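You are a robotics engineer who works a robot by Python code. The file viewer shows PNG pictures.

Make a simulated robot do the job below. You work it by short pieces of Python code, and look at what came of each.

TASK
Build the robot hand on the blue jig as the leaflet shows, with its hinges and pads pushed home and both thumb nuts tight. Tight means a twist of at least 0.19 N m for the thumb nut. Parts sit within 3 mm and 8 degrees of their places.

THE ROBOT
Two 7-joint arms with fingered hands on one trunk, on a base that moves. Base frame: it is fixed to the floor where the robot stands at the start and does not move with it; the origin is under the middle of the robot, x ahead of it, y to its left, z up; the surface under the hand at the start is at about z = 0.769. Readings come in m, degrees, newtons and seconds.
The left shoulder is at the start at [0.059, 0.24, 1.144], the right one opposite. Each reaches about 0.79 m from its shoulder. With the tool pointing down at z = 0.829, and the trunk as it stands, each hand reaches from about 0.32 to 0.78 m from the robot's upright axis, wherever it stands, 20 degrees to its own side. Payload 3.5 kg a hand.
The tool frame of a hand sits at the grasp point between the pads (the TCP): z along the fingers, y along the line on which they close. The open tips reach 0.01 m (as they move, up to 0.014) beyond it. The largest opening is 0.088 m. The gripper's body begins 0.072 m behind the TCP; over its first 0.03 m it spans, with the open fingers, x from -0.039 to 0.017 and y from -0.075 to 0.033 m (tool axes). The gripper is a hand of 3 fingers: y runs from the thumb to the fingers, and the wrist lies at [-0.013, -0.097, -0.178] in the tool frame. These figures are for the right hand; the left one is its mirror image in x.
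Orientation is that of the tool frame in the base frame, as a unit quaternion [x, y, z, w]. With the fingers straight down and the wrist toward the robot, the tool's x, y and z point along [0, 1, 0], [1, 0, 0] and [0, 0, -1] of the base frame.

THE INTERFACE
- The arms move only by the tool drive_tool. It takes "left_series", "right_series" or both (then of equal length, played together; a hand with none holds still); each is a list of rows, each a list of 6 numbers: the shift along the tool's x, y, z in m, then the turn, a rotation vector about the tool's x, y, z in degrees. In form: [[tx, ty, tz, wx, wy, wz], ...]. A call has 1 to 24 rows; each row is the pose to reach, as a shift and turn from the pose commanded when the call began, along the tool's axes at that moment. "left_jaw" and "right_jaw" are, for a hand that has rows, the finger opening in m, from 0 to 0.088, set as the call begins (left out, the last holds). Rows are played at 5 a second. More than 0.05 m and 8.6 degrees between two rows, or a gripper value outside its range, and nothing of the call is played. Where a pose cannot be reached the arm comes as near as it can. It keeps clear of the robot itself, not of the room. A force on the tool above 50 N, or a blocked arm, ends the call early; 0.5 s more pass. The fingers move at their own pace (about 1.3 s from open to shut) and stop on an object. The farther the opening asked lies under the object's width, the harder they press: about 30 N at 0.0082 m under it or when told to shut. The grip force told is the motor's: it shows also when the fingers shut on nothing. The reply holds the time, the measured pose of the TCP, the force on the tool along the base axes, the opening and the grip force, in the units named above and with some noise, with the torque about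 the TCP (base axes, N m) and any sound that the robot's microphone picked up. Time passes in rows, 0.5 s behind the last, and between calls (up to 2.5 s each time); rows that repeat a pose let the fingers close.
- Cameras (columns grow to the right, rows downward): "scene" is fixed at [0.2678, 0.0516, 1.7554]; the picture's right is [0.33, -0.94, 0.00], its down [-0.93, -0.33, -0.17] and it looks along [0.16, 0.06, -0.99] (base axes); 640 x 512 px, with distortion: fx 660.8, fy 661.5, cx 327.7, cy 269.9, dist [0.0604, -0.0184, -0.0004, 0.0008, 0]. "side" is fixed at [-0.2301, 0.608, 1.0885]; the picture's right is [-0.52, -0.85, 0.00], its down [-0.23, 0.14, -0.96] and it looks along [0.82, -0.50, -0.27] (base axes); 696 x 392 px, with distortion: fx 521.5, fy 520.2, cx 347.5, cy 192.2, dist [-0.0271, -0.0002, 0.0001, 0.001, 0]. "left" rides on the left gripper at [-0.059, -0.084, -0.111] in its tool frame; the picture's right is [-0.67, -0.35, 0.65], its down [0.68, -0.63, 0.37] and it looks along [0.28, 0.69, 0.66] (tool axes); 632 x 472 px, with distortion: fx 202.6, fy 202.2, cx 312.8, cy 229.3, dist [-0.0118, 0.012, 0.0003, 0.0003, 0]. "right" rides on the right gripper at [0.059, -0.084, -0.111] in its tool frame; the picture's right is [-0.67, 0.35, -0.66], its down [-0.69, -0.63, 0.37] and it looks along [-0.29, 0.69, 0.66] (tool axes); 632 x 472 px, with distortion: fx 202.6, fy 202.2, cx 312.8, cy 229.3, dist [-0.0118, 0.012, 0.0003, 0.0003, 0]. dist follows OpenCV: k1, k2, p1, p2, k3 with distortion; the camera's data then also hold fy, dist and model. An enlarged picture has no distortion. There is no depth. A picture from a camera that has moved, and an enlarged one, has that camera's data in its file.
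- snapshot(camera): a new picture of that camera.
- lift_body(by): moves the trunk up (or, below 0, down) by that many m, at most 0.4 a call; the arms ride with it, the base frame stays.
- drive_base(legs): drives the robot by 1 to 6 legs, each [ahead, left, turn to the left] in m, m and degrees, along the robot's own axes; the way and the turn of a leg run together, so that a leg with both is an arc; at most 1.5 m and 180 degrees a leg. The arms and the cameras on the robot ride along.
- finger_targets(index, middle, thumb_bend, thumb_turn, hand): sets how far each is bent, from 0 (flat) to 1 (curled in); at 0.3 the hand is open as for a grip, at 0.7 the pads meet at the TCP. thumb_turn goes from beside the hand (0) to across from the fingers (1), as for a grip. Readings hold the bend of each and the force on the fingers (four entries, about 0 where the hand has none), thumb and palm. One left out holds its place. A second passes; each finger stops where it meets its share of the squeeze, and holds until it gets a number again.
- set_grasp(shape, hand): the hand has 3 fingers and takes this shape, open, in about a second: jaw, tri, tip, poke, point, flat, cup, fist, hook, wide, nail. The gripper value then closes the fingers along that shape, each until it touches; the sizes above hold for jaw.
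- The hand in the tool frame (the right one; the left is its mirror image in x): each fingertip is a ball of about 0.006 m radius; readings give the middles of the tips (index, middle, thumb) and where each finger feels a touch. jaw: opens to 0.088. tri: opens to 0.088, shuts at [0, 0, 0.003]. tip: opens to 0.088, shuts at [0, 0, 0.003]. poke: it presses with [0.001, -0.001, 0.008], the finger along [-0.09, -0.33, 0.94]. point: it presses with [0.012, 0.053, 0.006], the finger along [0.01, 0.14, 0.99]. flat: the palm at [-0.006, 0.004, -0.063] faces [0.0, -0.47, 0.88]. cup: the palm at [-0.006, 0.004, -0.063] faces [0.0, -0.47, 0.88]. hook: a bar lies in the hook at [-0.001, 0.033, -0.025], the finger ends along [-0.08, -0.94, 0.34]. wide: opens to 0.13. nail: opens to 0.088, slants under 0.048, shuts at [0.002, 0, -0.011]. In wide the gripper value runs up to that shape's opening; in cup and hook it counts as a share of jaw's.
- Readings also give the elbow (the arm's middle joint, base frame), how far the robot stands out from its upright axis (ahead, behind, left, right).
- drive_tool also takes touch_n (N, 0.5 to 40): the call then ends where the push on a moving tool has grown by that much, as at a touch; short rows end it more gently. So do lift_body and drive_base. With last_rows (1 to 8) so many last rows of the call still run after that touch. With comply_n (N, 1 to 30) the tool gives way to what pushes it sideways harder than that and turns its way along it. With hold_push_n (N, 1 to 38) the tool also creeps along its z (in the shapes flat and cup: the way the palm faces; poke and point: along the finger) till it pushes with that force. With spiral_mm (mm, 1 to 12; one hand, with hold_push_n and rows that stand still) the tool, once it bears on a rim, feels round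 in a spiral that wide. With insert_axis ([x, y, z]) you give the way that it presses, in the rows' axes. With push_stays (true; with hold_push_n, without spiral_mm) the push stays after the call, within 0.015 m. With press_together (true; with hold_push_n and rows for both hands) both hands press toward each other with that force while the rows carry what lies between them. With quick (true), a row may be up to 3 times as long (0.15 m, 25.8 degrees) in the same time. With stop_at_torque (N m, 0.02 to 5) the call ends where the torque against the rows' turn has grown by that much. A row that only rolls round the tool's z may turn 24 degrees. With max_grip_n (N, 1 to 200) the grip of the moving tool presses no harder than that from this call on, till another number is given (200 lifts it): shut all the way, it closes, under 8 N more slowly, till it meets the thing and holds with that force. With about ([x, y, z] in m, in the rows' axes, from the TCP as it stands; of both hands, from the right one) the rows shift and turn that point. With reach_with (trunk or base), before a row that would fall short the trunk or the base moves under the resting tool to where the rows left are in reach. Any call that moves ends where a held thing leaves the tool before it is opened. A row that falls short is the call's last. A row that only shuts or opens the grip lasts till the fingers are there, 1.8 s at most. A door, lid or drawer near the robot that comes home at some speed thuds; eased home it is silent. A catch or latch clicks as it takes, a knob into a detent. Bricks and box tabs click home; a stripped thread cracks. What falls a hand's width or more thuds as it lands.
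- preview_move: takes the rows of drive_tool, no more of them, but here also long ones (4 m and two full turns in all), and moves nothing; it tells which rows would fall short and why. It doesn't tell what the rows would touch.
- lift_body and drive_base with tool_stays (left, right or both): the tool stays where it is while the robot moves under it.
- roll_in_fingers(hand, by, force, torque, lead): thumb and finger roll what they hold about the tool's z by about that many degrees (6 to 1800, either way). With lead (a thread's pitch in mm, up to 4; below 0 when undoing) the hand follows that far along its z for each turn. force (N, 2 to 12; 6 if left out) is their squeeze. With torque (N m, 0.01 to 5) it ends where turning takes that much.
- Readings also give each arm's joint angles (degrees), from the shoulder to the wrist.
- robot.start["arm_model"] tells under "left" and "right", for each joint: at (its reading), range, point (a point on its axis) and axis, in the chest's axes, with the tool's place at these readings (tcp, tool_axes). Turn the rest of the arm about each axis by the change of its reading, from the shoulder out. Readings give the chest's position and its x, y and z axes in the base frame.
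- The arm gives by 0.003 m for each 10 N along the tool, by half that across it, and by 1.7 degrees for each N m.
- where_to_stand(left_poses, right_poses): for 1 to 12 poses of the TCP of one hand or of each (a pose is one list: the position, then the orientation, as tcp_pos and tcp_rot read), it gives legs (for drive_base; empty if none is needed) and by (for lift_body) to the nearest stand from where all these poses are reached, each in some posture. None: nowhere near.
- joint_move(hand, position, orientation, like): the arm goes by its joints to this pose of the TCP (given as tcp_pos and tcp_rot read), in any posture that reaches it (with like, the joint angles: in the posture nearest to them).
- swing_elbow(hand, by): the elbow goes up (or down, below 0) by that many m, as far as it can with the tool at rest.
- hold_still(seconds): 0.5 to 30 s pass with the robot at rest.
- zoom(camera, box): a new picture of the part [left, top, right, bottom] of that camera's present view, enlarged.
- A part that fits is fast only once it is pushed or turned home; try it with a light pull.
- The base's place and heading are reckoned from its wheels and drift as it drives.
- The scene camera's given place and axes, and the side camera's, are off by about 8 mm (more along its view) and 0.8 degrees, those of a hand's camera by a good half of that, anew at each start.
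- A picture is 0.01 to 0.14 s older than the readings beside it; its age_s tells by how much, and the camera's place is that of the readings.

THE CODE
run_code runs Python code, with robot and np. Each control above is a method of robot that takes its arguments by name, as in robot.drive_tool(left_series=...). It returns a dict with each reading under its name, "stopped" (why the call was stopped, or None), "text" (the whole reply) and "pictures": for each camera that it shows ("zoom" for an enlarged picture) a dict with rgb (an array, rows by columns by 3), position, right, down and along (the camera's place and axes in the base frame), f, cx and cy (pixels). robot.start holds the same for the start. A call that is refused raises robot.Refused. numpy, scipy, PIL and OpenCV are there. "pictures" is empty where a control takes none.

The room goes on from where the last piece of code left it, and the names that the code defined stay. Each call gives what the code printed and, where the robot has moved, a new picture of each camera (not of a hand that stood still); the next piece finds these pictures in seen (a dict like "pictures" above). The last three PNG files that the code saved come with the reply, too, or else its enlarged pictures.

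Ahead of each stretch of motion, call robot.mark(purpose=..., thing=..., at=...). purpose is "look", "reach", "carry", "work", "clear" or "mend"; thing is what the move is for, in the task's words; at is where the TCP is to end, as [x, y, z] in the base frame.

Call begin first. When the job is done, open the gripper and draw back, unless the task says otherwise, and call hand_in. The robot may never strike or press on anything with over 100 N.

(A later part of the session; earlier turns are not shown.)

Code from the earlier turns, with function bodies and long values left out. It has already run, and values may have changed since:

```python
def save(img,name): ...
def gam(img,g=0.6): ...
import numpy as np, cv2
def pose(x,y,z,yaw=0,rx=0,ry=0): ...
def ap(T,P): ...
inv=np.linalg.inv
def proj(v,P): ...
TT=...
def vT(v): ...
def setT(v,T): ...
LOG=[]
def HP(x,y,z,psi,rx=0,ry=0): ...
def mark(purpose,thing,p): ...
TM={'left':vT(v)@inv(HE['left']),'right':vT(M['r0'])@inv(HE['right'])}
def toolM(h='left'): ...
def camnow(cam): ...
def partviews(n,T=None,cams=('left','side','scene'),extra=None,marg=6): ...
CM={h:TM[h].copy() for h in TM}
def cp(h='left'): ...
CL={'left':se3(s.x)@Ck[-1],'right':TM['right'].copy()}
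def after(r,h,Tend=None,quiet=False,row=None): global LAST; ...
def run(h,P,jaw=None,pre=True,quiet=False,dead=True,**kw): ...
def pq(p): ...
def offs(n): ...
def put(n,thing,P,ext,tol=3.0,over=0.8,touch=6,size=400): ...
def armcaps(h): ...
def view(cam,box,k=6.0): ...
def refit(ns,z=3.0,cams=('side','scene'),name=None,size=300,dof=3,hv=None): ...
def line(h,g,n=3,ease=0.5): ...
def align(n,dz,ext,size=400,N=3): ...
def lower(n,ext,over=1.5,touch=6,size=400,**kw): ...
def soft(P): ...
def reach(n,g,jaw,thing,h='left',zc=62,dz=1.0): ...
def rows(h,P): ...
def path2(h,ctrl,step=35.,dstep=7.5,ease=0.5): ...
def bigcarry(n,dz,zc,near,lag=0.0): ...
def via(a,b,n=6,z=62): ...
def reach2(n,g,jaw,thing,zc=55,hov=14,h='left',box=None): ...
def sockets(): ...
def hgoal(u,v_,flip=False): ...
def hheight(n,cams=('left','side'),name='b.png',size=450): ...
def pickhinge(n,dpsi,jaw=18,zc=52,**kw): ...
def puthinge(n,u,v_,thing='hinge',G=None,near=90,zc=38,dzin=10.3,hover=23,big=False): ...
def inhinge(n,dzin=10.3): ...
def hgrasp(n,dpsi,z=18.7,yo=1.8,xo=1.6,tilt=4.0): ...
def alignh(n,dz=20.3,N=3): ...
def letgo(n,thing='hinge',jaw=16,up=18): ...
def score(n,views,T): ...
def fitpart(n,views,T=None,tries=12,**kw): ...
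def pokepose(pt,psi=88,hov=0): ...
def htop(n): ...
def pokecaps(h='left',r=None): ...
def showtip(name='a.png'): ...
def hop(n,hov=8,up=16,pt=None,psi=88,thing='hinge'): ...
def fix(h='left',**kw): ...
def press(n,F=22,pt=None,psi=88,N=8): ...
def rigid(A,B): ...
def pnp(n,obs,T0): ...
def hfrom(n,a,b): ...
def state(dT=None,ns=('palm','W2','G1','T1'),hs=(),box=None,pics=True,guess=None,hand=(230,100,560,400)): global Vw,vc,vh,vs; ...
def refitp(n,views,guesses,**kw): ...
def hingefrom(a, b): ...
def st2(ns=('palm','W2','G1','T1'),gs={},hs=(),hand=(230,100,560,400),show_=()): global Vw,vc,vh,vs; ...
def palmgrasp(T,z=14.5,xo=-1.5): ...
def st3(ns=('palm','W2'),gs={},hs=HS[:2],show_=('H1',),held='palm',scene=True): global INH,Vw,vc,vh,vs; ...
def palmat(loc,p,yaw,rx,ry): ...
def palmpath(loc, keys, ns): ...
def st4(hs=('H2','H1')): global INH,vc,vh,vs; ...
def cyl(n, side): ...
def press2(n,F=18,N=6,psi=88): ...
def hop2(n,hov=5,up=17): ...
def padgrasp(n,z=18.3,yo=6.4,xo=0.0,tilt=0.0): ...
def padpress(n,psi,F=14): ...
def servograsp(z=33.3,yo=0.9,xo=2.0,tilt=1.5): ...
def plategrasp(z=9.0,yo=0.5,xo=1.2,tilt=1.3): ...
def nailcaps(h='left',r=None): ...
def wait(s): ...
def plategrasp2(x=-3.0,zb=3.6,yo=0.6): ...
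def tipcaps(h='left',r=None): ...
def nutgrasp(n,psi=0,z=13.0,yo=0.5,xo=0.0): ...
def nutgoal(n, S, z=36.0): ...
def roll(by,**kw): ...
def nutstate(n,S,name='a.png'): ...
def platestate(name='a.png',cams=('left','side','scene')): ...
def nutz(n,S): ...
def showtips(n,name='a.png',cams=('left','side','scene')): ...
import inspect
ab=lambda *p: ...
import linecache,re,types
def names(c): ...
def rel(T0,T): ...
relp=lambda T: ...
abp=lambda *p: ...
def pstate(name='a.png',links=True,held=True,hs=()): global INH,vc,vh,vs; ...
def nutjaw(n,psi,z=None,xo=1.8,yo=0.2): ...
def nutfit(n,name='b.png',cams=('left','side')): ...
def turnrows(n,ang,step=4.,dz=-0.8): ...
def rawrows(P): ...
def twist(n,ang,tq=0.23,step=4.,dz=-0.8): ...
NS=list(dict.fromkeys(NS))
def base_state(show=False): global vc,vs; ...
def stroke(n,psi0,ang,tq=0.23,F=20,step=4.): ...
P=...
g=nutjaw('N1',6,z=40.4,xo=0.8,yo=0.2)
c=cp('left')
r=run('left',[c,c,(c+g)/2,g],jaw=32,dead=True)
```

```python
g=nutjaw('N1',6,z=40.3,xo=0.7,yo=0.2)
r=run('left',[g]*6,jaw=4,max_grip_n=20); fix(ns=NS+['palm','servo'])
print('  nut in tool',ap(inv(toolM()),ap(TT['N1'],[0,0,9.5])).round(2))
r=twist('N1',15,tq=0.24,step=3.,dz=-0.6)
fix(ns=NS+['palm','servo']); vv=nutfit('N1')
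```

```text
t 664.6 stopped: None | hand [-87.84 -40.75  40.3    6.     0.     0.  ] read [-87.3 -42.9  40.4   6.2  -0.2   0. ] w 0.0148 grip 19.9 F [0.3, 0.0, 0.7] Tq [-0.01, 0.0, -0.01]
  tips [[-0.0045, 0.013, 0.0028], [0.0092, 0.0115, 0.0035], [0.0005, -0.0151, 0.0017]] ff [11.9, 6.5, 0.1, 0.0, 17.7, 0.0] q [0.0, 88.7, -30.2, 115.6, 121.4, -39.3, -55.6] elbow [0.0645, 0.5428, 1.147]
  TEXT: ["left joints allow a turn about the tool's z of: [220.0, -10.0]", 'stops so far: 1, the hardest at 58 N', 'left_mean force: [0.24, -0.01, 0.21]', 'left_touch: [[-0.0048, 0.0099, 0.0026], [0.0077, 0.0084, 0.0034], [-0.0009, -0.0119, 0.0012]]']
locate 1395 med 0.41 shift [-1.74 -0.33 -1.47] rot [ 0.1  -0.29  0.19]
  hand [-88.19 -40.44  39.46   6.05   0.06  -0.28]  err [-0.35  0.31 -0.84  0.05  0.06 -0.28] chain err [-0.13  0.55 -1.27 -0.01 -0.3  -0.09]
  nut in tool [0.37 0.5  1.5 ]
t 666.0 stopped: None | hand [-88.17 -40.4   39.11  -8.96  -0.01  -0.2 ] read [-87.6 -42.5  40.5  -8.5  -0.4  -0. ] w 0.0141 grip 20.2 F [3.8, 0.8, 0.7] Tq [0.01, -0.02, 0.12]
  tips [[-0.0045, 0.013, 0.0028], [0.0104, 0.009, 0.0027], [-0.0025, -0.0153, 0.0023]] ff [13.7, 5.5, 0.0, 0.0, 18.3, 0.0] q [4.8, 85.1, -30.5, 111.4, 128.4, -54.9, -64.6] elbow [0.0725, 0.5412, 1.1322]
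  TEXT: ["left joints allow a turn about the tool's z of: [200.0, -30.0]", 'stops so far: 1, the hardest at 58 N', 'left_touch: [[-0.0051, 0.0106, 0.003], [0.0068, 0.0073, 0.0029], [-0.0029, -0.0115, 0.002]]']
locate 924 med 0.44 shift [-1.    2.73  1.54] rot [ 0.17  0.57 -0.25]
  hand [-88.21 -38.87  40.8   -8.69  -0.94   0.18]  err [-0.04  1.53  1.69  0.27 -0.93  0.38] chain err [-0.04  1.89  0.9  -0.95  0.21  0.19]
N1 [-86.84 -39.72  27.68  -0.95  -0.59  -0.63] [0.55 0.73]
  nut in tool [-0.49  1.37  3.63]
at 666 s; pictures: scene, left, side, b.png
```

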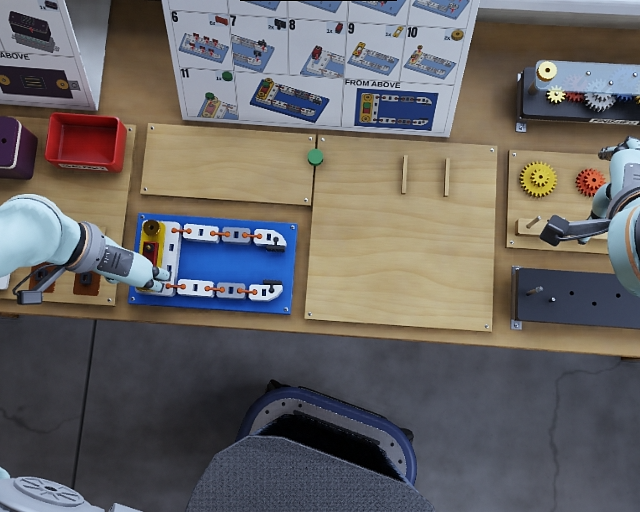

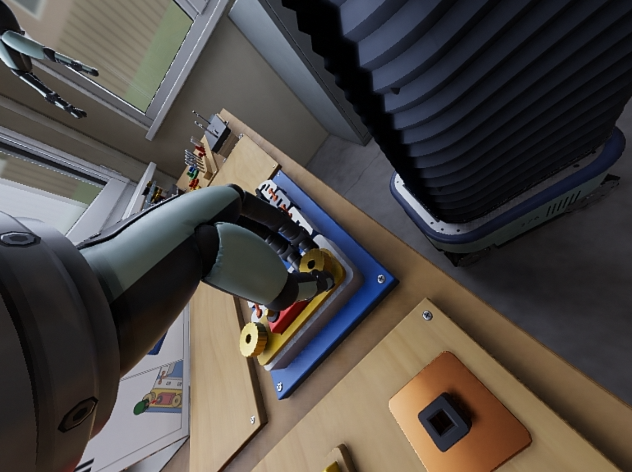

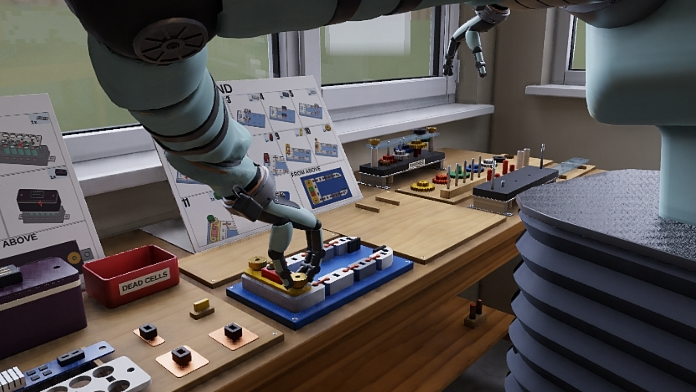

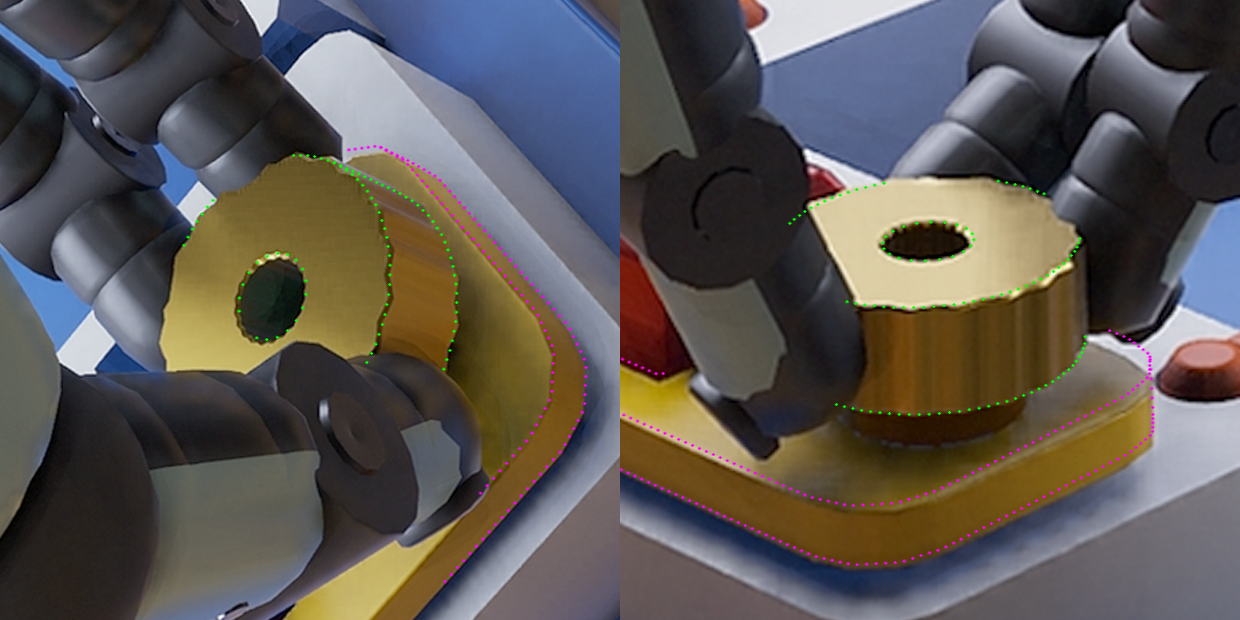

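```python
import os,glob
print(os.getcwd(), len(os.listdir('.')), sorted(os.listdir('.'))[-30:])
base_state(); vv=nutfit('N1')
for x in LOG:
    d=x[4]
    if 'fingers rolled' in d: print(d['time'],d['fingers rolled'],d['strokes'],d['stopped'],d['left_wrist_torque'],d['left_fingertips'],d['left_grip_force'])
print(robot.start.keys())
print(robot.start['text'][:3000])
```

```text
/workdir/runs/start0 15 ['.link', '.mark', '.new', '.shown', 'a.png', 'b.png', 'c.png', 'l0.png', 'lib.py', 'now.json', 'pics', 'printed.txt', 'r0.png', 'sc0.png', 'si0.png']
palm [-88.11  -0.22   3.3  -89.88   0.31  -0.01] [0.88 0.94]
plate [-88.65  -0.64  23.99 -89.77   0.1   -1.5 ] [0.7  0.82]
locate 1301 med 0.24 shift [-1.51  0.62 -0.2 ] rot [-0.04 -0.05  0.07]
  hand [-88.29 -39.5   40.04  -8.54  -0.29  -0.11]  err [-0.12  0.9   0.94  0.42 -0.28  0.09] chain err [-0.12  1.26  0.14 -0.3  -0.08  0.34]
N1 [-88.38 -40.69  28.49   6.09   0.11   0.04] [0.56 0.78]
  nut in tool [-1.19  0.09  2.06]
396.8 538.0 17 None [0.03, -0.01, 0.0] [[-0.0013, 0.0192, 0.0037], [0.0085, -0.0021, -0.0431], [-0.0001, -0.018, 0.0032]] 0.2
455.2 900.0 28 None [0.02, 0.02, -0.02] [[-0.0004, 0.02, 0.003], [0.0069, -0.0022, -0.0424], [0.0, -0.0202, 0.0033]] 0.0
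470.0 -163.0 6 None [-0.04, -0.01, -0.01] [[-0.0058, 0.0184, 0.0038], [0.0068, -0.0027, -0.043], [0.0047, -0.019, 0.0026]] 0.0
479.1 -99.0 3 None [-0.03, 0.0, -0.02] [[-0.0058, 0.019, 0.0028], [0.0068, -0.0015, -0.0435], [0.0064, -0.019, 0.0027]] 0.1
488.4 -70.0 3 None [-0.02, 0.01, 0.03] [[-0.0039, 0.0196, 0.0037], [0.0074, -0.002, -0.0442], [0.005, -0.0167, 0.0037]] 0.0
564.1 940.0 29 None [-0.02, -0.02, 0.0] [[-0.0001, 0.02, 0.0033], [0.0072, -0.0021, -0.0407], [0.0, -0.021, 0.0016]] 0.1
601.0 355.0 9 the grip shut on nothing [0.0, 0.0, -0.01] [[-0.0014, 0.0027, 0.0024], [0.0074, -0.0025, -0.049], [0.0019, -0.0051, 0.0021]] 10.4
dict_keys(['stopped', 'text', 'time', 'left_tcp_pos', 'left_tcp_rot', 'left_wrist_force', 'left_wrist_torque', 'left_width', 'left_grip_force', 'left_shape', 'left_bend', 'left_finger forces', 'left_fingertips', 'left_joint angles', 'left_elbow', 'right_tcp_pos', 'right_tcp_rot', 'right_wrist_force', 'right_wrist_torque', 'right_width', 'right_grip_force', 'right_shape', 'right_bend', 'right_finger forces', 'right_fingertips', 'right_joint angles', 'right_elbow', 'trunk travel left (down, up)', 'robot x, y, heading', 'stands out', 'chest position', 'chest axes', 'pictures', 'arm_model'])
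time: 0.0
left_tcp_pos: [0.444, 0.3433, 0.9951]
left_tcp_rot: [0.707, 0.707, -0.001, -0.002]
left_wrist_force: [-0.1, -0.3, -0.5]
left_wrist_torque: [-0.02, 0.01, 0.0]
left_width: 0.0876
left_grip_force: 0.1
left_shape: jaw
left_bend: [0.3, 0.3, 0.3, 0.97]
left_finger forces: [0.0, 0.0, 0.0, 0.0, 0.1, 0.0]
left_fingertips: [[-0.0051, 0.0487, 0.002], [0.0097, 0.0506, 0.0028], [-0.0001, -0.0495, 0.0004]]
left_joint angles: [21.2, 77.1, 1.3, 128.2, 92.6, -97.7, 73.0]
left_elbow: [0.1335, 0.5276, 1.0847]
right_tcp_pos: [0.5584, -0.1618, 0.9999]
right_tcp_rot: [0.707, 0.707, -0.001, 0.001]
right_wrist_force: [-0.1, -0.5, 0.4]
right_wrist_torque: [0.0, -0.04, -0.01]
right_width: 0.0876
right_grip_force: 0.1
right_shape: jaw
right_bend: [0.3, 0.3, 0.3, 0.97]
right_finger forces: [0.0, 0.1, 0.1, 0.1, 0.0, 0.1]
right_fingertips: [[0.0052, 0.0494, 0.0015], [-0.0089, 0.0496, 0.003], [0.0001, -0.0493, 0.0021]]
right_joint angles: [99.6, 64.7, -86.0, 108.9, -137.6, 77.6, -127.1]
right_elbow: [0.309, -0.4157, 1.2294]
trunk travel left (down, up): [-0.225, 0.23]
robot x, y, heading: [-0.003, 0.0039, 0.0]
stands out: [0.622, 0.23, 0.602, 0.485]
chest position: [0.0146, 0.0017, 1.1481]
chest axes: [[0.9898, -0.0001, -0.1426], [0.0, 1.0, -0.0007], [0.1426, 0.0007, 0.9898]]
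at 666 s; pictures: b.png
```

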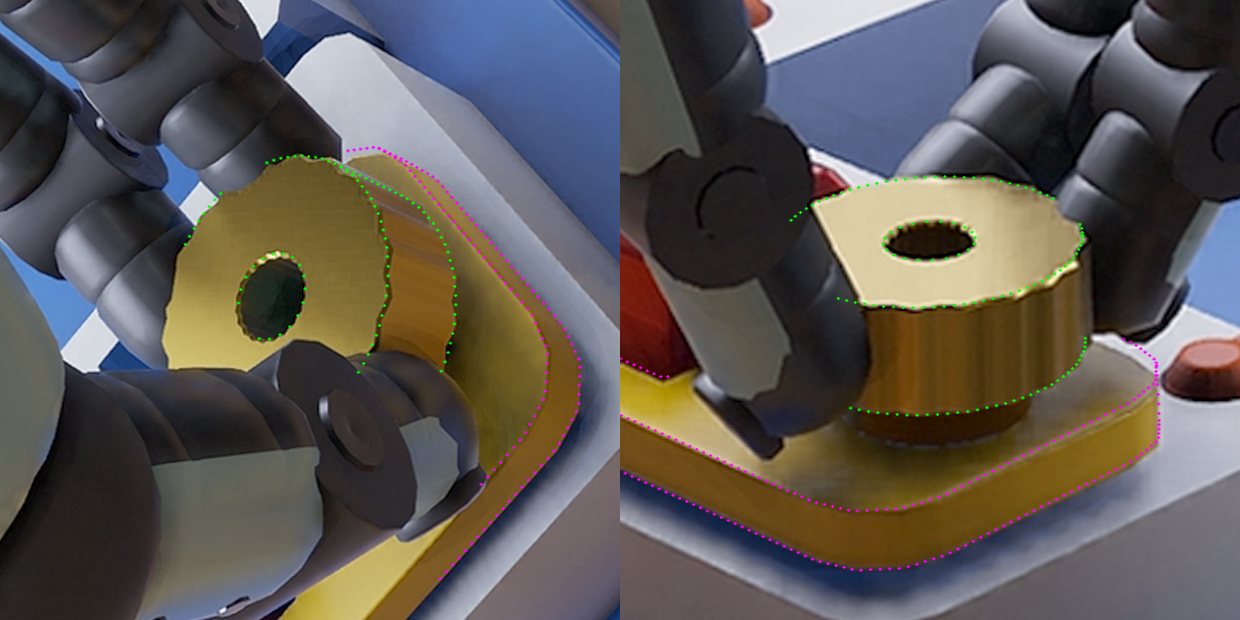

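```python
fs=sorted(glob.glob('pics/*left*.png'),key=os.path.getmtime); print(len(fs),fs[-16:])
from PIL import Image
ims=[]
for f_ in fs[-12:]:
    im=np.array(Image.open(f_).convert('RGB'))[225:315,270:360]
    im=cv2.resize(gam(im,0.55),None,fx=5,fy=5,interpolation=cv2.INTER_CUBIC)
    for k_ in range(0,450,50):
        im[k_,::4]=(0,255,0); im[::4,k_]=(0,255,0)
    cv2.putText(im,os.path.basename(f_),(5,20),0,0.6,(255,255,255),2); ims.append(im)
save(np.vstack([np.hstack(ims[i:i+4]) for i in (0,4,8)]),'a.png')
```

```text
280 ['pics/1460_left.png', 'pics/2233_left.png', 'pics/2525_left.png', 'pics/1512_left.png', 'pics/2711_left.png', 'pics/2868_left.png', 'pics/2506_left.png', 'pics/2048_left.png', 'pics/1457_left.png', 'pics/3459_left.png', 'pics/1817_left.png', 'pics/1781_left.png', 'pics/1225_left.png', 'pics/3142_left.png', 'pics/1754_left.png', 'pics/1159_left.png']
at 666 s; pictures: a.png
```

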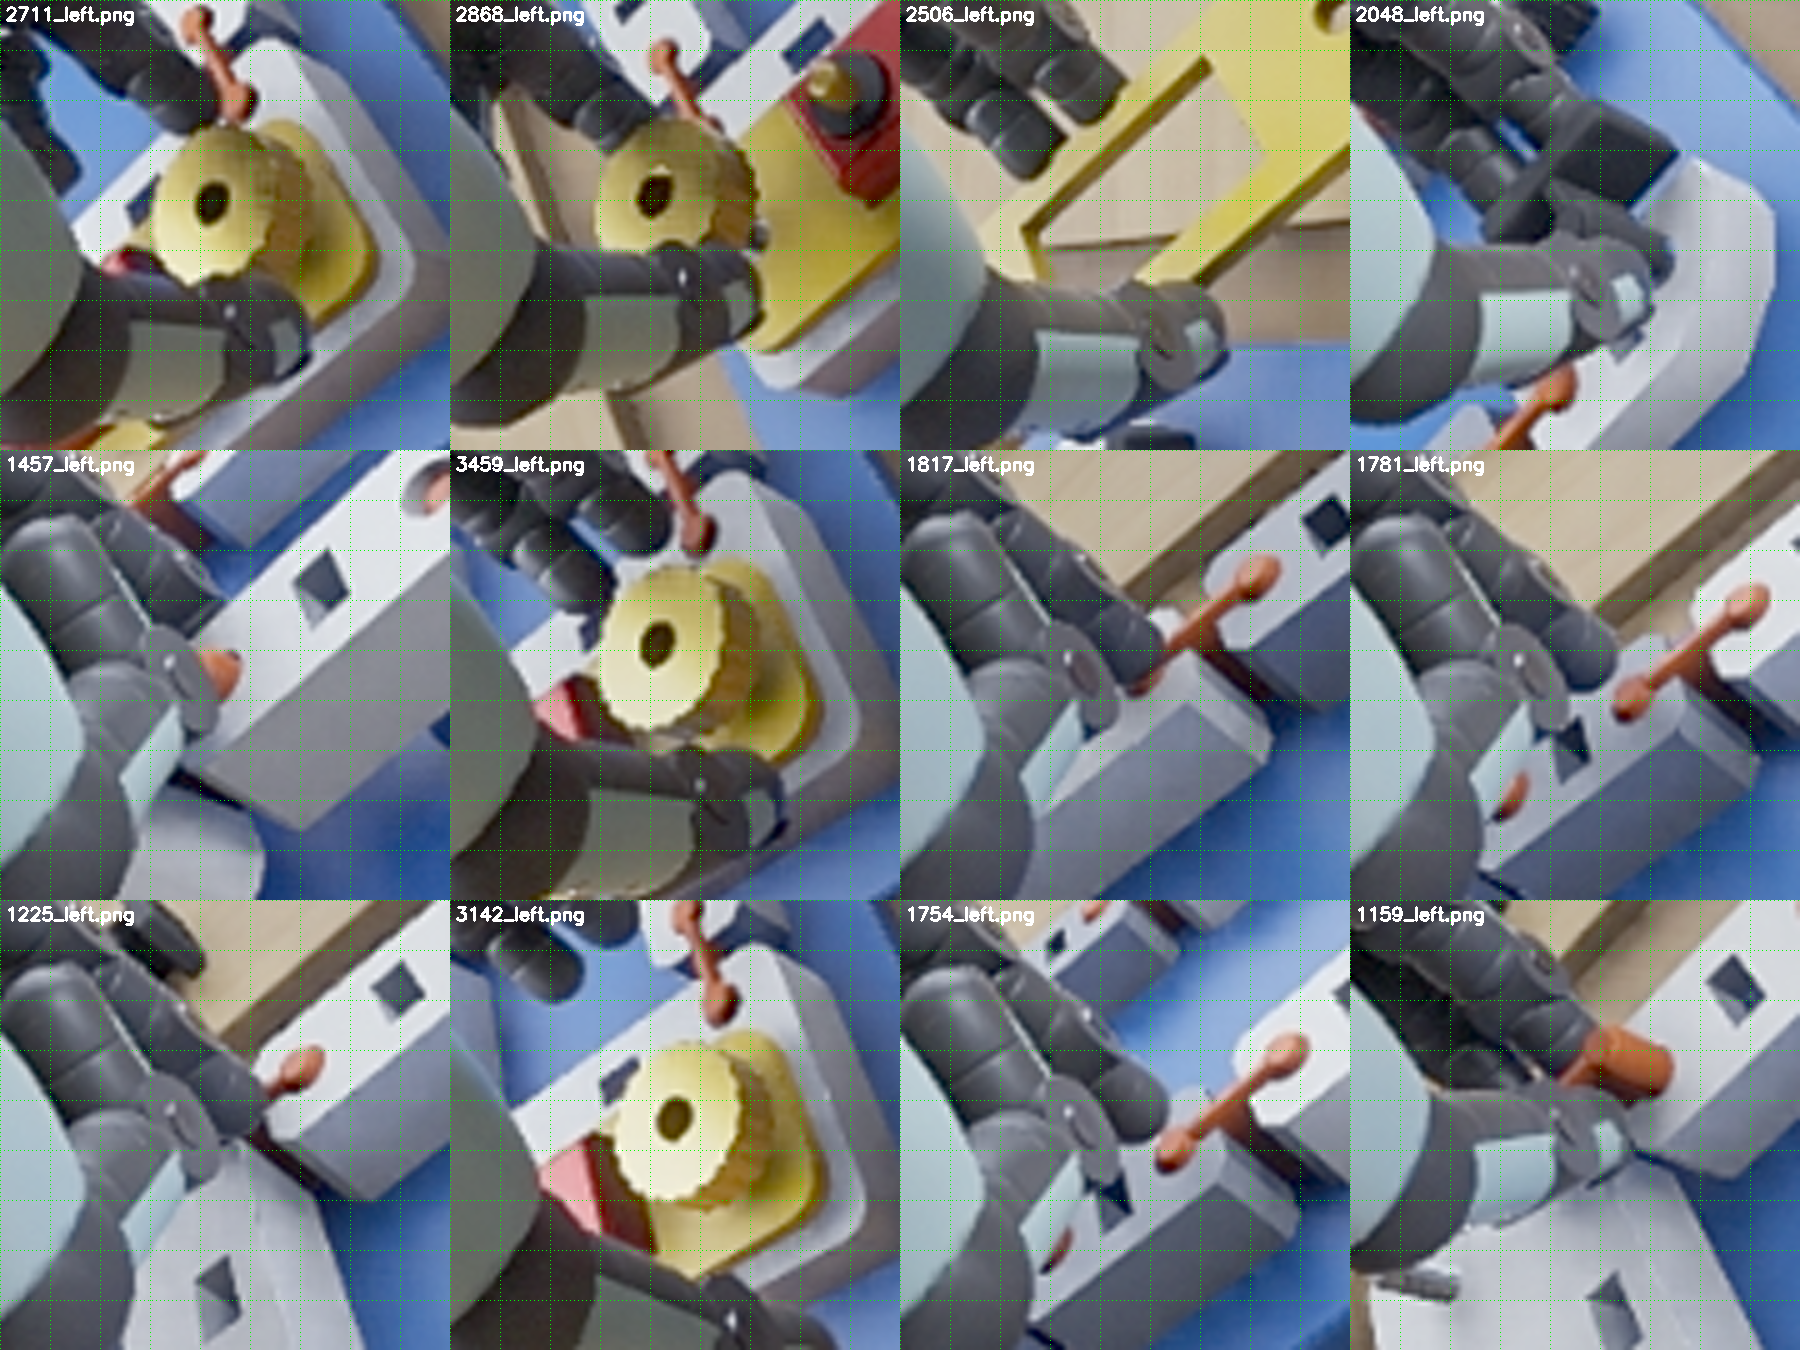

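```python
fs=sorted(glob.glob('pics/*left*.png'),key=lambda s:int(os.path.basename(s).split('_')[0])); print(fs[-26:])
fs=[f_ for f_ in fs if int(os.path.basename(f_).split('_')[0])>3140]
ims=[]
for f_ in fs[-24:]:
    im=np.array(Image.open(f_).convert('RGB'))[235:305,280:350]
    im=cv2.resize(gam(im,0.55),None,fx=4.5,fy=4.5,interpolation=cv2.INTER_CUBIC)
    for k_ in range(0,315,45):
        im[k_,::4]=(0,255,0); im[::4,k_]=(0,255,0)
    cv2.putText(im,os.path.basename(f_)[:4],(5,20),0,0.6,(255,255,255),2); ims.append(im)
while len(ims)%6: ims.append(ims[0]*0)
save(np.vstack([np.hstack(ims[i:i+6]) for i in range(0,len(ims),6)]),'a.png')
```

```text
['pics/3281_left.png', 'pics/3293_left.png', 'pics/3308_left.png', 'pics/3322_left.png', 'pics/3334_left.png', 'pics/3349_left.png', 'pics/3361_left.png', 'pics/3364_left.png', 'pics/3376_left.png', 'pics/3391_left.png', 'pics/3403_left.png', 'pics/3410_left.png', 'pics/3422_left.png', 'pics/3428_left.png', 'pics/3444_left.png', 'pics/3456_left.png', 'pics/3459_left.png', 'pics/3471_left.png', 'pics/3477_left.png', 'pics/3489_left.png', 'pics/3496_left.png', 'pics/3508_left.png', 'pics/3511_left.png', 'pics/3522_left.png', 'pics/3534_left.png', 'pics/3539_left.png']
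at 666 s; pictures: a.png
```

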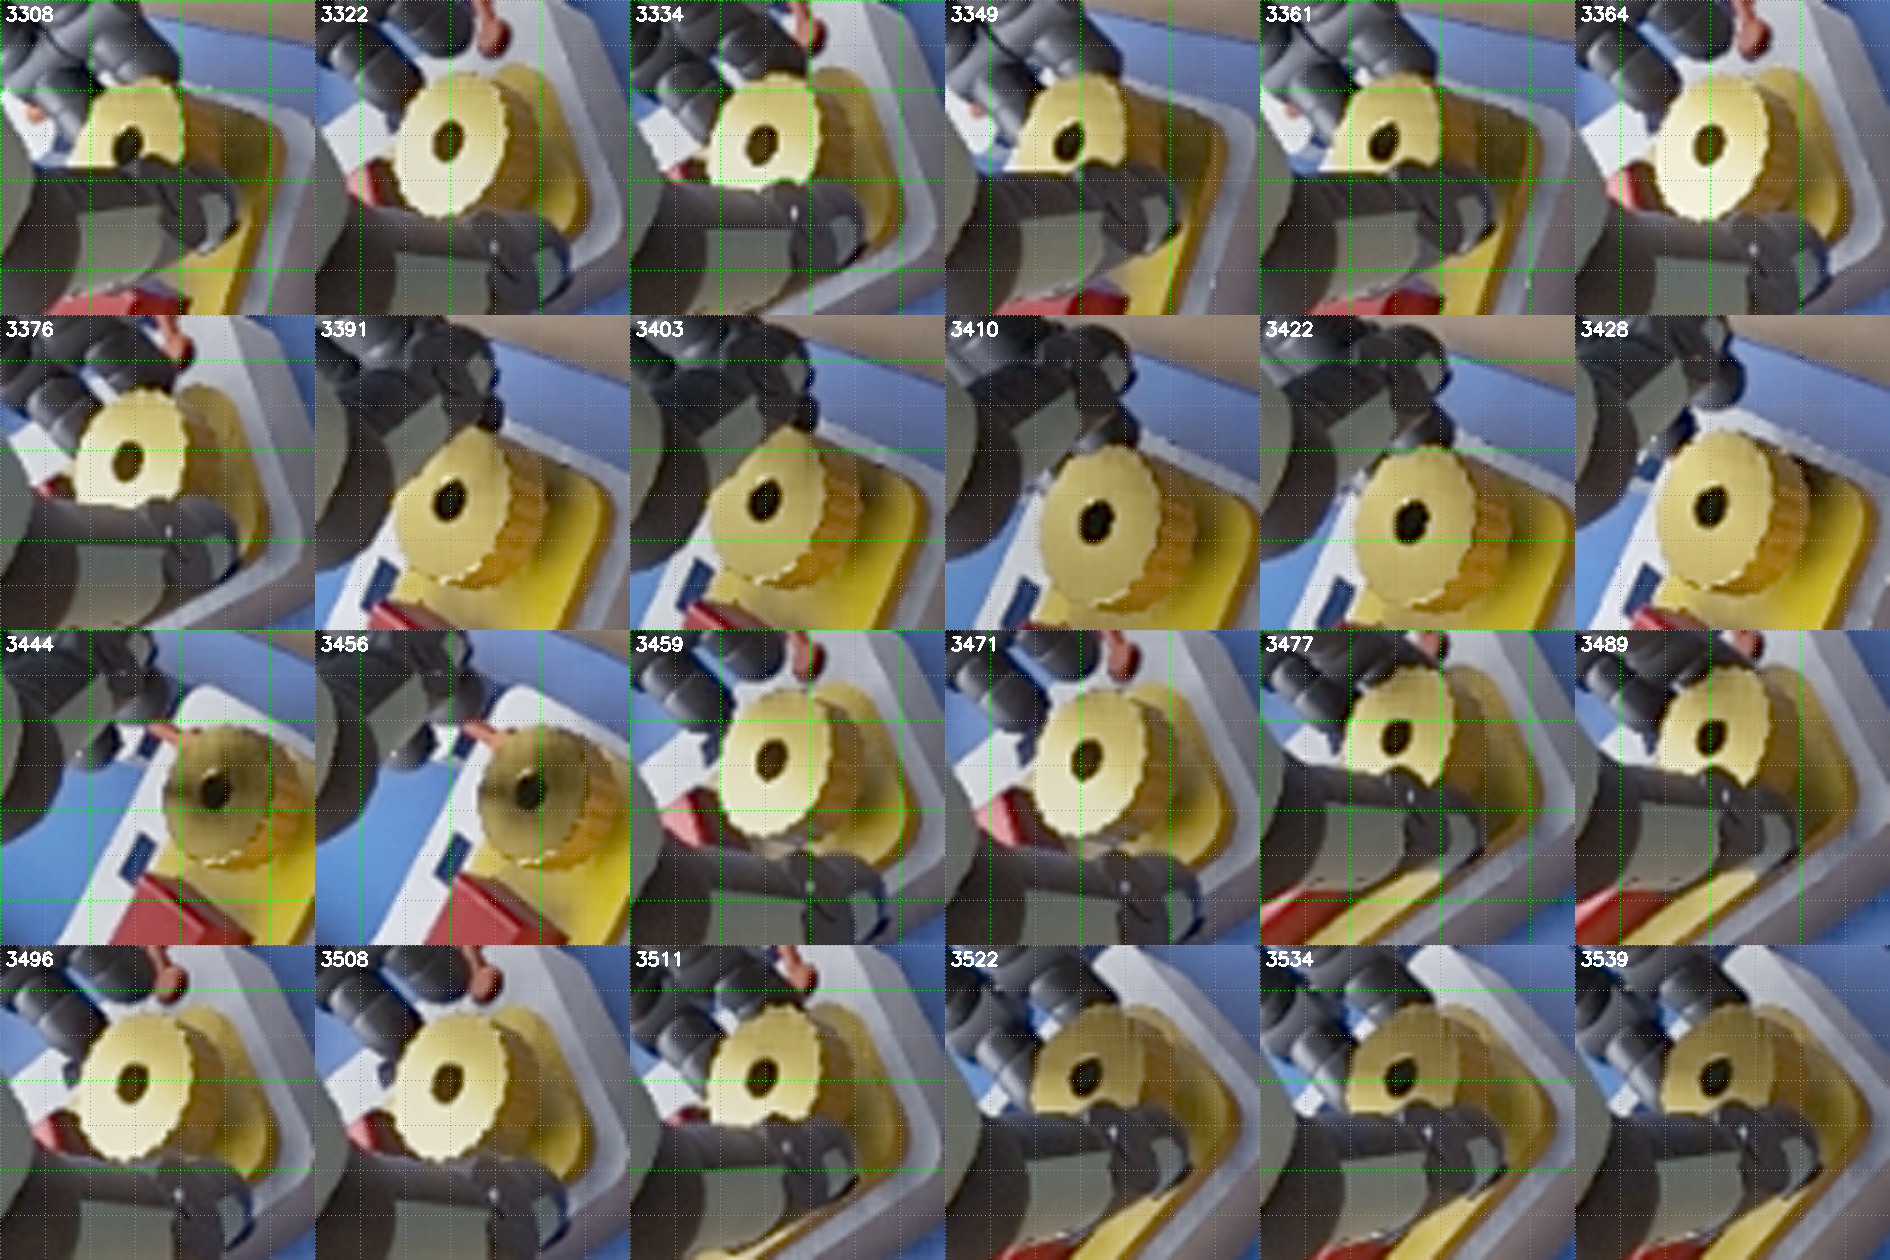

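```python
for i in range(3):
    q=robot.snapshot(camera='left'); print({k:v for k,v in q.items() if k not in ('pictures','text') and not k.startswith('right')}, q['text'][:200])
save(q['pictures']['left']['rgb'][200:330,250:380],'a.png')
```

```text
{'stopped': None, 'taken': ''} taken
{'stopped': None, 'taken': ''} taken
{'stopped': None, 'taken': ''} taken
at 666 s; pictures: a.png
```

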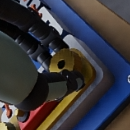

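```python
def knurl(n,cam='side'):
    # phase of the knurl's teeth on the top rim (degrees), from the shading round the rim
    w=partviews(n,cams=(cam,),marg=4)[0]; return w
r=twist('N1',10,tq=0.13,step=2.5,dz=0)
base_state(); vv=nutfit('N1')
```

```text
t 667.1 stopped: None | hand [-88.05 -39.81  39.76 -18.67  -0.23  -0.1 ] read [-86.7 -41.3  39.6 -18.6  -0.3   0.1] w 0.0144 grip 19.7 F [2.4, 2.5, 0.3] Tq [0.01, 0.02, 0.2]
  tips [[-0.0047, 0.0145, 0.0035], [0.0089, 0.0094, 0.0019], [-0.0025, -0.0153, 0.0023]] ff [14.6, 6.1, 0.1, 0.0, 20.0, 0.0] q [9.3, 82.8, -32.2, 108.8, 131.1, -65.0, -68.4] elbow [0.0876, 0.5377, 1.1216]
  TEXT: ["left joints allow a turn about the tool's z of: [190.0, -40.0]", 'stops so far: 1, the hardest at 58 N', 'left_touch: [[-0.0054, 0.0107, 0.0033], [0.0073, 0.0066, 0.0034], [-0.003, -0.0125, 0.0023]]']
palm [-88.03   0.09   3.35 -90.52   0.35   0.04] [0.88 0.92]
plate [-88.72  -0.46  23.88 -90.46   0.15  -0.74] [0.73 0.85]
locate 820 med 0.27 shift [-0.5  -2.   -0.67] rot [-0.95 -0.62 -0.6 ]
  hand [-88.1  -39.15  39.51 -17.36  -0.02   0.09]  err [-0.05  0.66 -0.25  1.31  0.2   0.19] chain err [-0.11  1.45 -0.41  0.03  0.1   1.47]
N1 [-89.06 -40.65  28.69  -0.46   0.44   0.4 ] [0.48 0.72]
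  nut in tool [-1.77 -0.39  1.32]
at 667 s; pictures: scene, left, side, b.png
```

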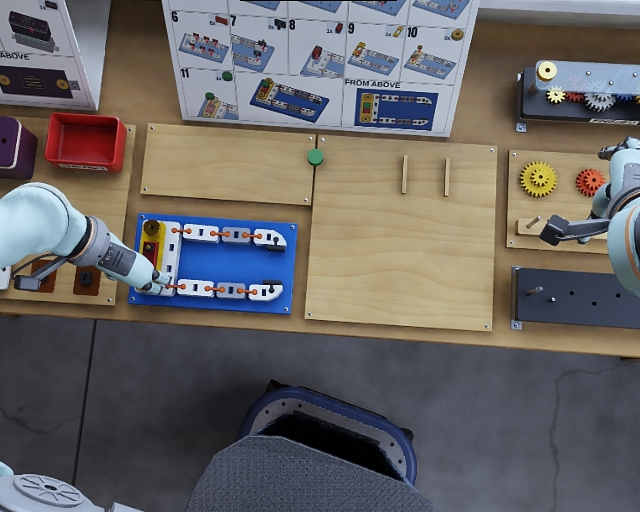

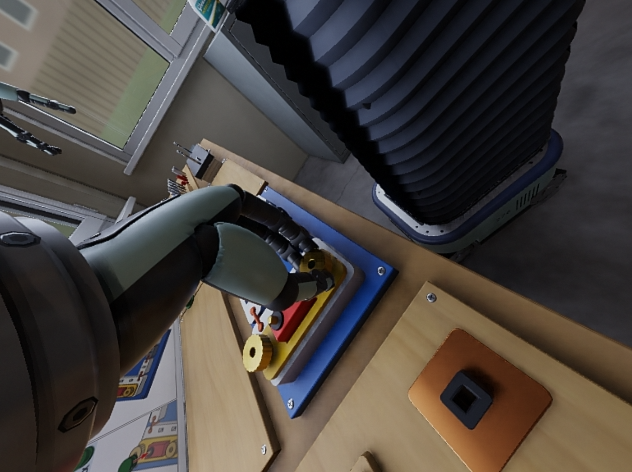

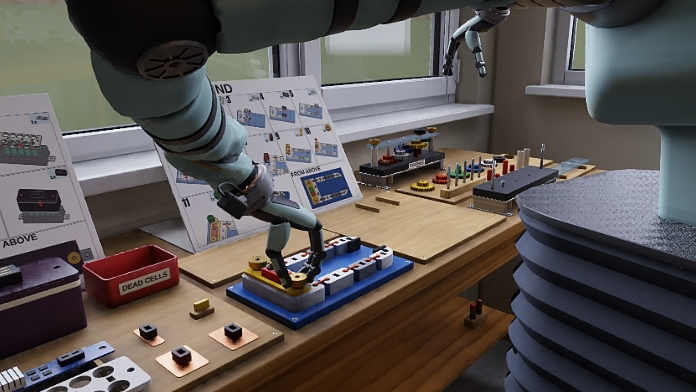

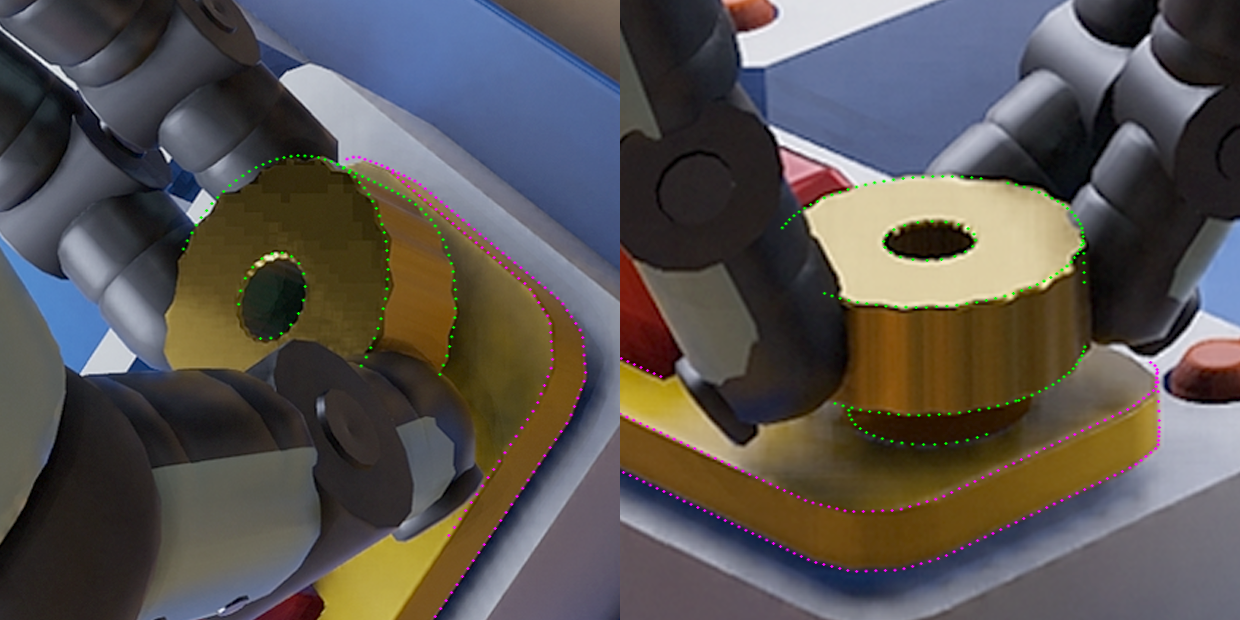

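```python
for i in range(2):
    r=twist('N1',10,tq=0.09,step=2.5,dz=0)
    if r['stopped'] or r['left_wrist_torque'][2]>0.255 or r['left_fingertips'][2][0]<-0.004 or r['left_fingertips'][1][1]<0.007: break
base_state(); vv=nutfit('N1')
```

```text
t 668.2 stopped: None | hand [-87.82 -39.53  39.59 -27.75  -0.08   0.04] read [-88.1 -41.6  40.1 -28.4  -0.3  -0. ] w 0.0142 grip 19.8 F [5.6, 2.5, 0.0] Tq [0.0, -0.03, 0.18]
  tips [[-0.0047, 0.0145, 0.0035], [0.0089, 0.0094, 0.0019], [-0.0003, -0.0161, 0.002]] ff [12.5, 7.5, 0.0, 0.0, 19.4, 0.1] q [13.1, 80.8, -33.9, 106.7, 133.5, -74.1, -72.4] elbow [0.0958, 0.5309, 1.1116]
  TEXT: ["left joints allow a turn about the tool's z of: [180.0, -50.0]", 'stops so far: 1, the hardest at 58 N', 'left_touch: [[-0.0046, 0.0105, 0.003], [0.0071, 0.0069, 0.0023], [0.0003, -0.0125, 0.0024]]']
t 669.3 stopped: None | hand [-87.63 -39.75  39.59 -37.75  -0.07   0.06] read [-88.2 -42.1  40.2 -38.6  -0.5   0.4] w 0.0141 grip 20.5 F [2.6, 3.2, 0.7] Tq [0.01, 0.0, 0.16]
  tips [[-0.0055, 0.0122, 0.0037], [0.0104, 0.0095, 0.003], [-0.0003, -0.0161, 0.002]] ff [10.9, 12.8, 0.1, 0.1, 19.6, 0.1] q [17.5, 78.8, -36.4, 104.8, 135.1, -83.3, -75.1] elbow [0.1103, 0.5288, 1.1037]
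  TEXT: ["left joints allow a turn about the tool's z of: [170.0, -60.0]", 'stops so far: 1, the hardest at 58 N', 'left_touch: [[-0.0044, 0.0106, 0.0028], [0.007, 0.0078, 0.0033], [0.0005, -0.0117, 0.0017]]']
palm [-88.     0.19   3.49 -90.68   0.35   0.27] [0.88 0.93]
plate [-88.62  -0.35  24.   -90.65   0.16  -0.46] [0.72 0.84]
locate 1217 med 0.28 shift [-1.23 -0.31 -0.11] rot [-0.35 -0.12 -0.2 ]
  hand [-88.28 -39.56  40.1  -38.21  -0.28   0.31]  err [-0.65  0.19  0.51 -0.46 -0.21  0.25] chain err [-0.73  1.25  0.23 -0.25  0.28  0.4 ]
N1 [-88.65 -40.24  28.6    1.28   0.17   0.54] [0.49 0.79]
  nut in tool [-0.72  0.22  2.01]
at 669 s; pictures: scene, left, side, b.png
```

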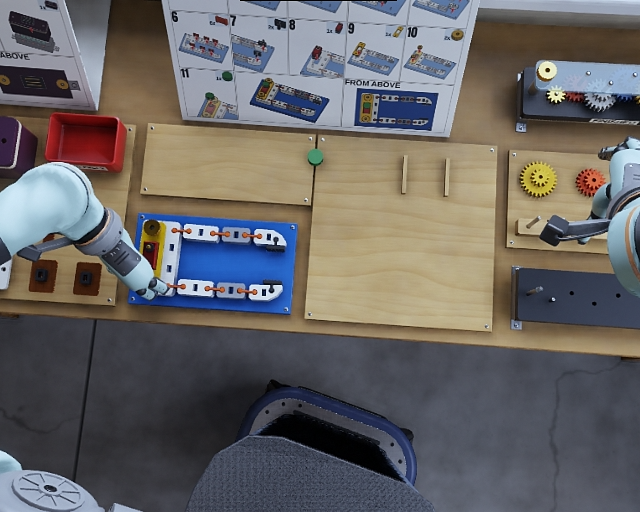

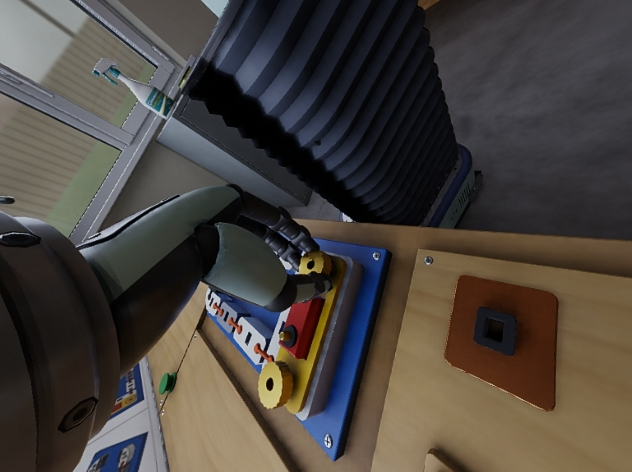

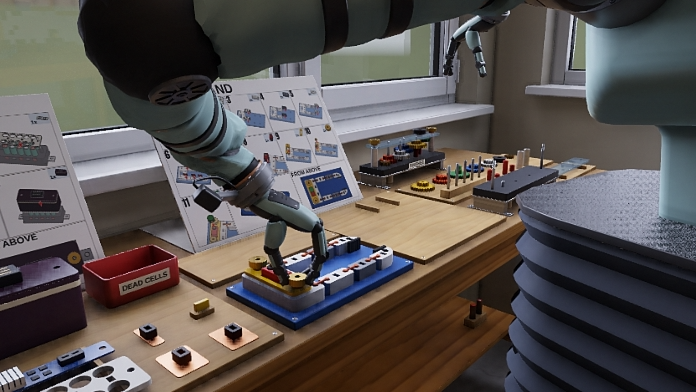

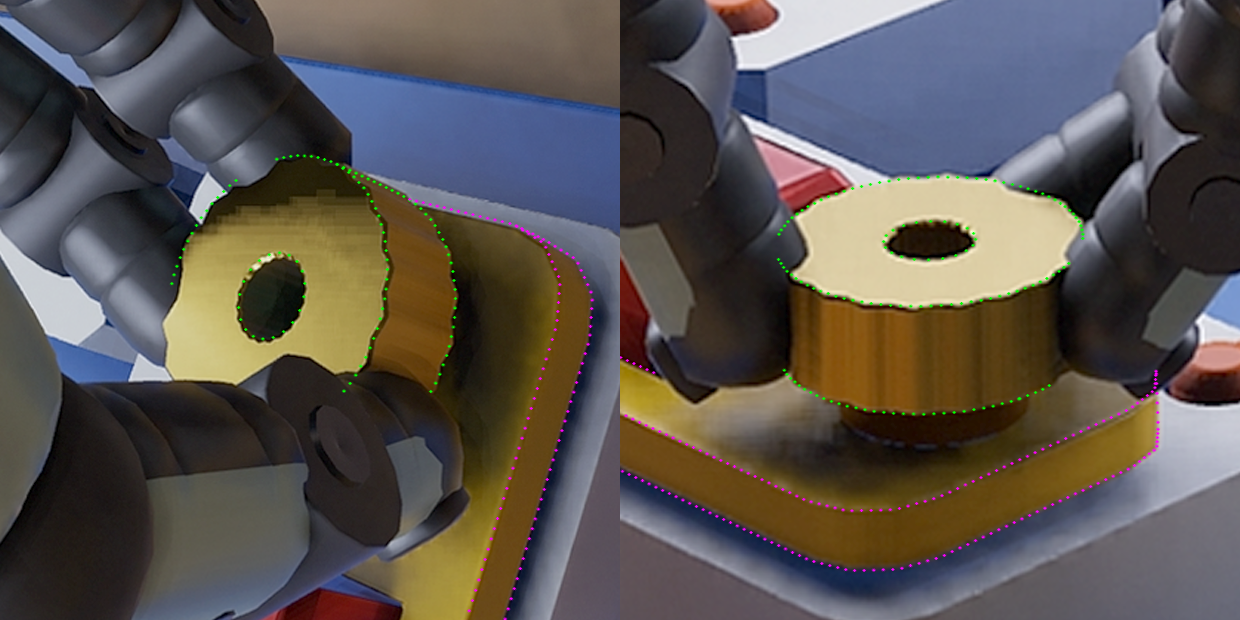

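```python
import json
zs=sorted(glob.glob('pics/*zoom*.png'),key=lambda s:int(os.path.basename(s).split('_')[0]))
im=Image.open(zs[-1]); print(im.info.keys(), {k:str(v)[:400] for k,v in im.info.items()})
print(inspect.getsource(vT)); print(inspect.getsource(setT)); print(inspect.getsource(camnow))
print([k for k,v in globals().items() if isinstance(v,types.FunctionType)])
```

```text
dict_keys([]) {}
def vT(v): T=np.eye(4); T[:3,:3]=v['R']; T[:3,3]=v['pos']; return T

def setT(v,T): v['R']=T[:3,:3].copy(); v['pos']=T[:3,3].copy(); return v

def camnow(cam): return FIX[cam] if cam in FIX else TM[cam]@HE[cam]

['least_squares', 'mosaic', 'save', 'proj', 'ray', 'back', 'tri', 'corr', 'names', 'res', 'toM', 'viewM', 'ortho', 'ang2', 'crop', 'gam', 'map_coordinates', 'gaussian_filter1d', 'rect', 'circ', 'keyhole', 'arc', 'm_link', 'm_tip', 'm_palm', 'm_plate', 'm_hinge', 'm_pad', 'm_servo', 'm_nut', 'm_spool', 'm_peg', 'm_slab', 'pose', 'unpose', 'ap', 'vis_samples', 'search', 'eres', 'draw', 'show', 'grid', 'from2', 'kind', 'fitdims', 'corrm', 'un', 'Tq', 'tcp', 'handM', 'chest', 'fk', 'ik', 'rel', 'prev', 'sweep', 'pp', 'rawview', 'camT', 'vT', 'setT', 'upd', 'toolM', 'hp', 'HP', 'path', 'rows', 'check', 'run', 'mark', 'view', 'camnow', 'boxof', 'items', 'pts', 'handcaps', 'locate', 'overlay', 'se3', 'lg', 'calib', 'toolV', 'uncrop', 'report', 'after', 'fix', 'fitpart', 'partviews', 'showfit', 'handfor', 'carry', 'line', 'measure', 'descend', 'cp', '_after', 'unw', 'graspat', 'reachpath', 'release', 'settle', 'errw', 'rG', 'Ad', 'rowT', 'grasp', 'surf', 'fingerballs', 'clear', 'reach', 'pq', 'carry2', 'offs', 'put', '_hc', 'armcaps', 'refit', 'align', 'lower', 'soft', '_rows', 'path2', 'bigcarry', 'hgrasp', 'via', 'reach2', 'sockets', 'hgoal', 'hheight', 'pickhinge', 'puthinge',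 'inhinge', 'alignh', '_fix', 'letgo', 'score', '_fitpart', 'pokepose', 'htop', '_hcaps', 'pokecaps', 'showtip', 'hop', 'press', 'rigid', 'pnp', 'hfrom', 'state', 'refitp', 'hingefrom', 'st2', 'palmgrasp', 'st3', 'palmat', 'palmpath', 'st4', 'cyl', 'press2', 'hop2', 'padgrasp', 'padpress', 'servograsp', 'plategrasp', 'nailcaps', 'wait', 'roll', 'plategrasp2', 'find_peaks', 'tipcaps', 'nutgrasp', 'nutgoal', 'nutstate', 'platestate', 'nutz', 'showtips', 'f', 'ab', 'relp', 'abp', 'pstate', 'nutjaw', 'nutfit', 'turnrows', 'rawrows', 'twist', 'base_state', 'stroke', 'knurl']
at 669 s; pictures: none, as the robot has not moved
```

```python
def holecentre(im,guess,r=40):
    x0,y0=int(guess[0]),int(guess[1]); sub=im[max(0,y0-18):y0+18,max(0,x0-r):x0+r].astype(float).mean(2)
    m=(sub<120).astype(np.uint8); n_,lab,st,cen=cv2.connectedComponentsWithStats(m)
    if n_<2: return None
    i=1+np.argmin([np.hypot(c_[0]-r,c_[1]-18)+(1e3 if s_[4]<150 else 0) for c_,s_ in zip(cen[1:],st[1:])]); s_=st[i]
    return x0-r+s_[0]+s_[2]/2-0.5,y0-18+s_[1]+s_[3]/2-0.5,s_[2],s_[3]
w=partviews('N1',cams=('side',),marg=14)[0]; cur=w['rgb']
hc=proj(w,ap(TT['N1'],[[0,0,14]]))[0]; print(cur.shape,hc,holecentre(cur,hc))
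x0,y0=int(hc[0]),int(hc[1]); tpl=cur[y0-22:y0+22,x0-45:x0+45]
rowsim=[]; seenk=[]
for f_ in zs:
    k_=int(os.path.basename(f_).split('_')[0])
    if k_<3135: continue
    im=np.array(Image.open(f_).convert('RGB'))
    if im.shape[1]!=696: continue
    m=cv2.matchTemplate(im,tpl,cv2.TM_CCOEFF_NORMED); _,mx,_,lc=cv2.minMaxLoc(m)
    cx_,cy_=lc[0]+45,lc[1]+22
    if mx>0.8 and abs(cx_-hc[0])<25 and abs(cy_-hc[1])<25:
        h=holecentre(im,(cx_,cy_)); 
        M=np.array([[5,0,400-5*h[0]],[0,5,-70-5*h[1]]],float); c_=cv2.warpAffine(im,M,(800,130),flags=cv2.INTER_CUBIC)
        cv2.putText(c_,str(k_),(5,120),0,0.7,(255,255,255),2); rowsim.append(c_); seenk.append((k_,round(mx,2),np.round(h,1)))
print(seenk)
while len(rowsim)%2: rowsim.append(rowsim[0]*0)
h_=len(rowsim)//2; save(np.hstack([np.vstack(rowsim[:h_]),np.vstack(rowsim[h_:])]),'a.png')
```

```text
(393, 701, 3) [352.7453 170.8293] (np.float64(352.5), np.float64(171.0), np.int32(34), np.int32(15))
[(3161, 0.89, array([349., 169.,  35.,  15.])), (3204, 0.85, array([347.5, 167. ,  34. ,  15. ])), (3270, 0.85, array([345.5, 168. ,  34. ,  15. ])), (3319, 0.85, array([346., 169.,  33.,  15.])), (3360, 0.89, array([346.5, 168.5,  34. ,  16. ])), (3421, 0.93, array([348.5, 169.5,  34. ,  16. ])), (3455, 0.87, array([346.5, 169.5,  34. ,  16. ])), (3470, 0.88, array([346.5, 169.5,  34. ,  16. ])), (3507, 0.87, array([345., 172.,  33.,  15.])), (3589, 0.97, array([349.5, 169.5,  34. ,  16. ]))]
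at 669 s; pictures: a.png
```

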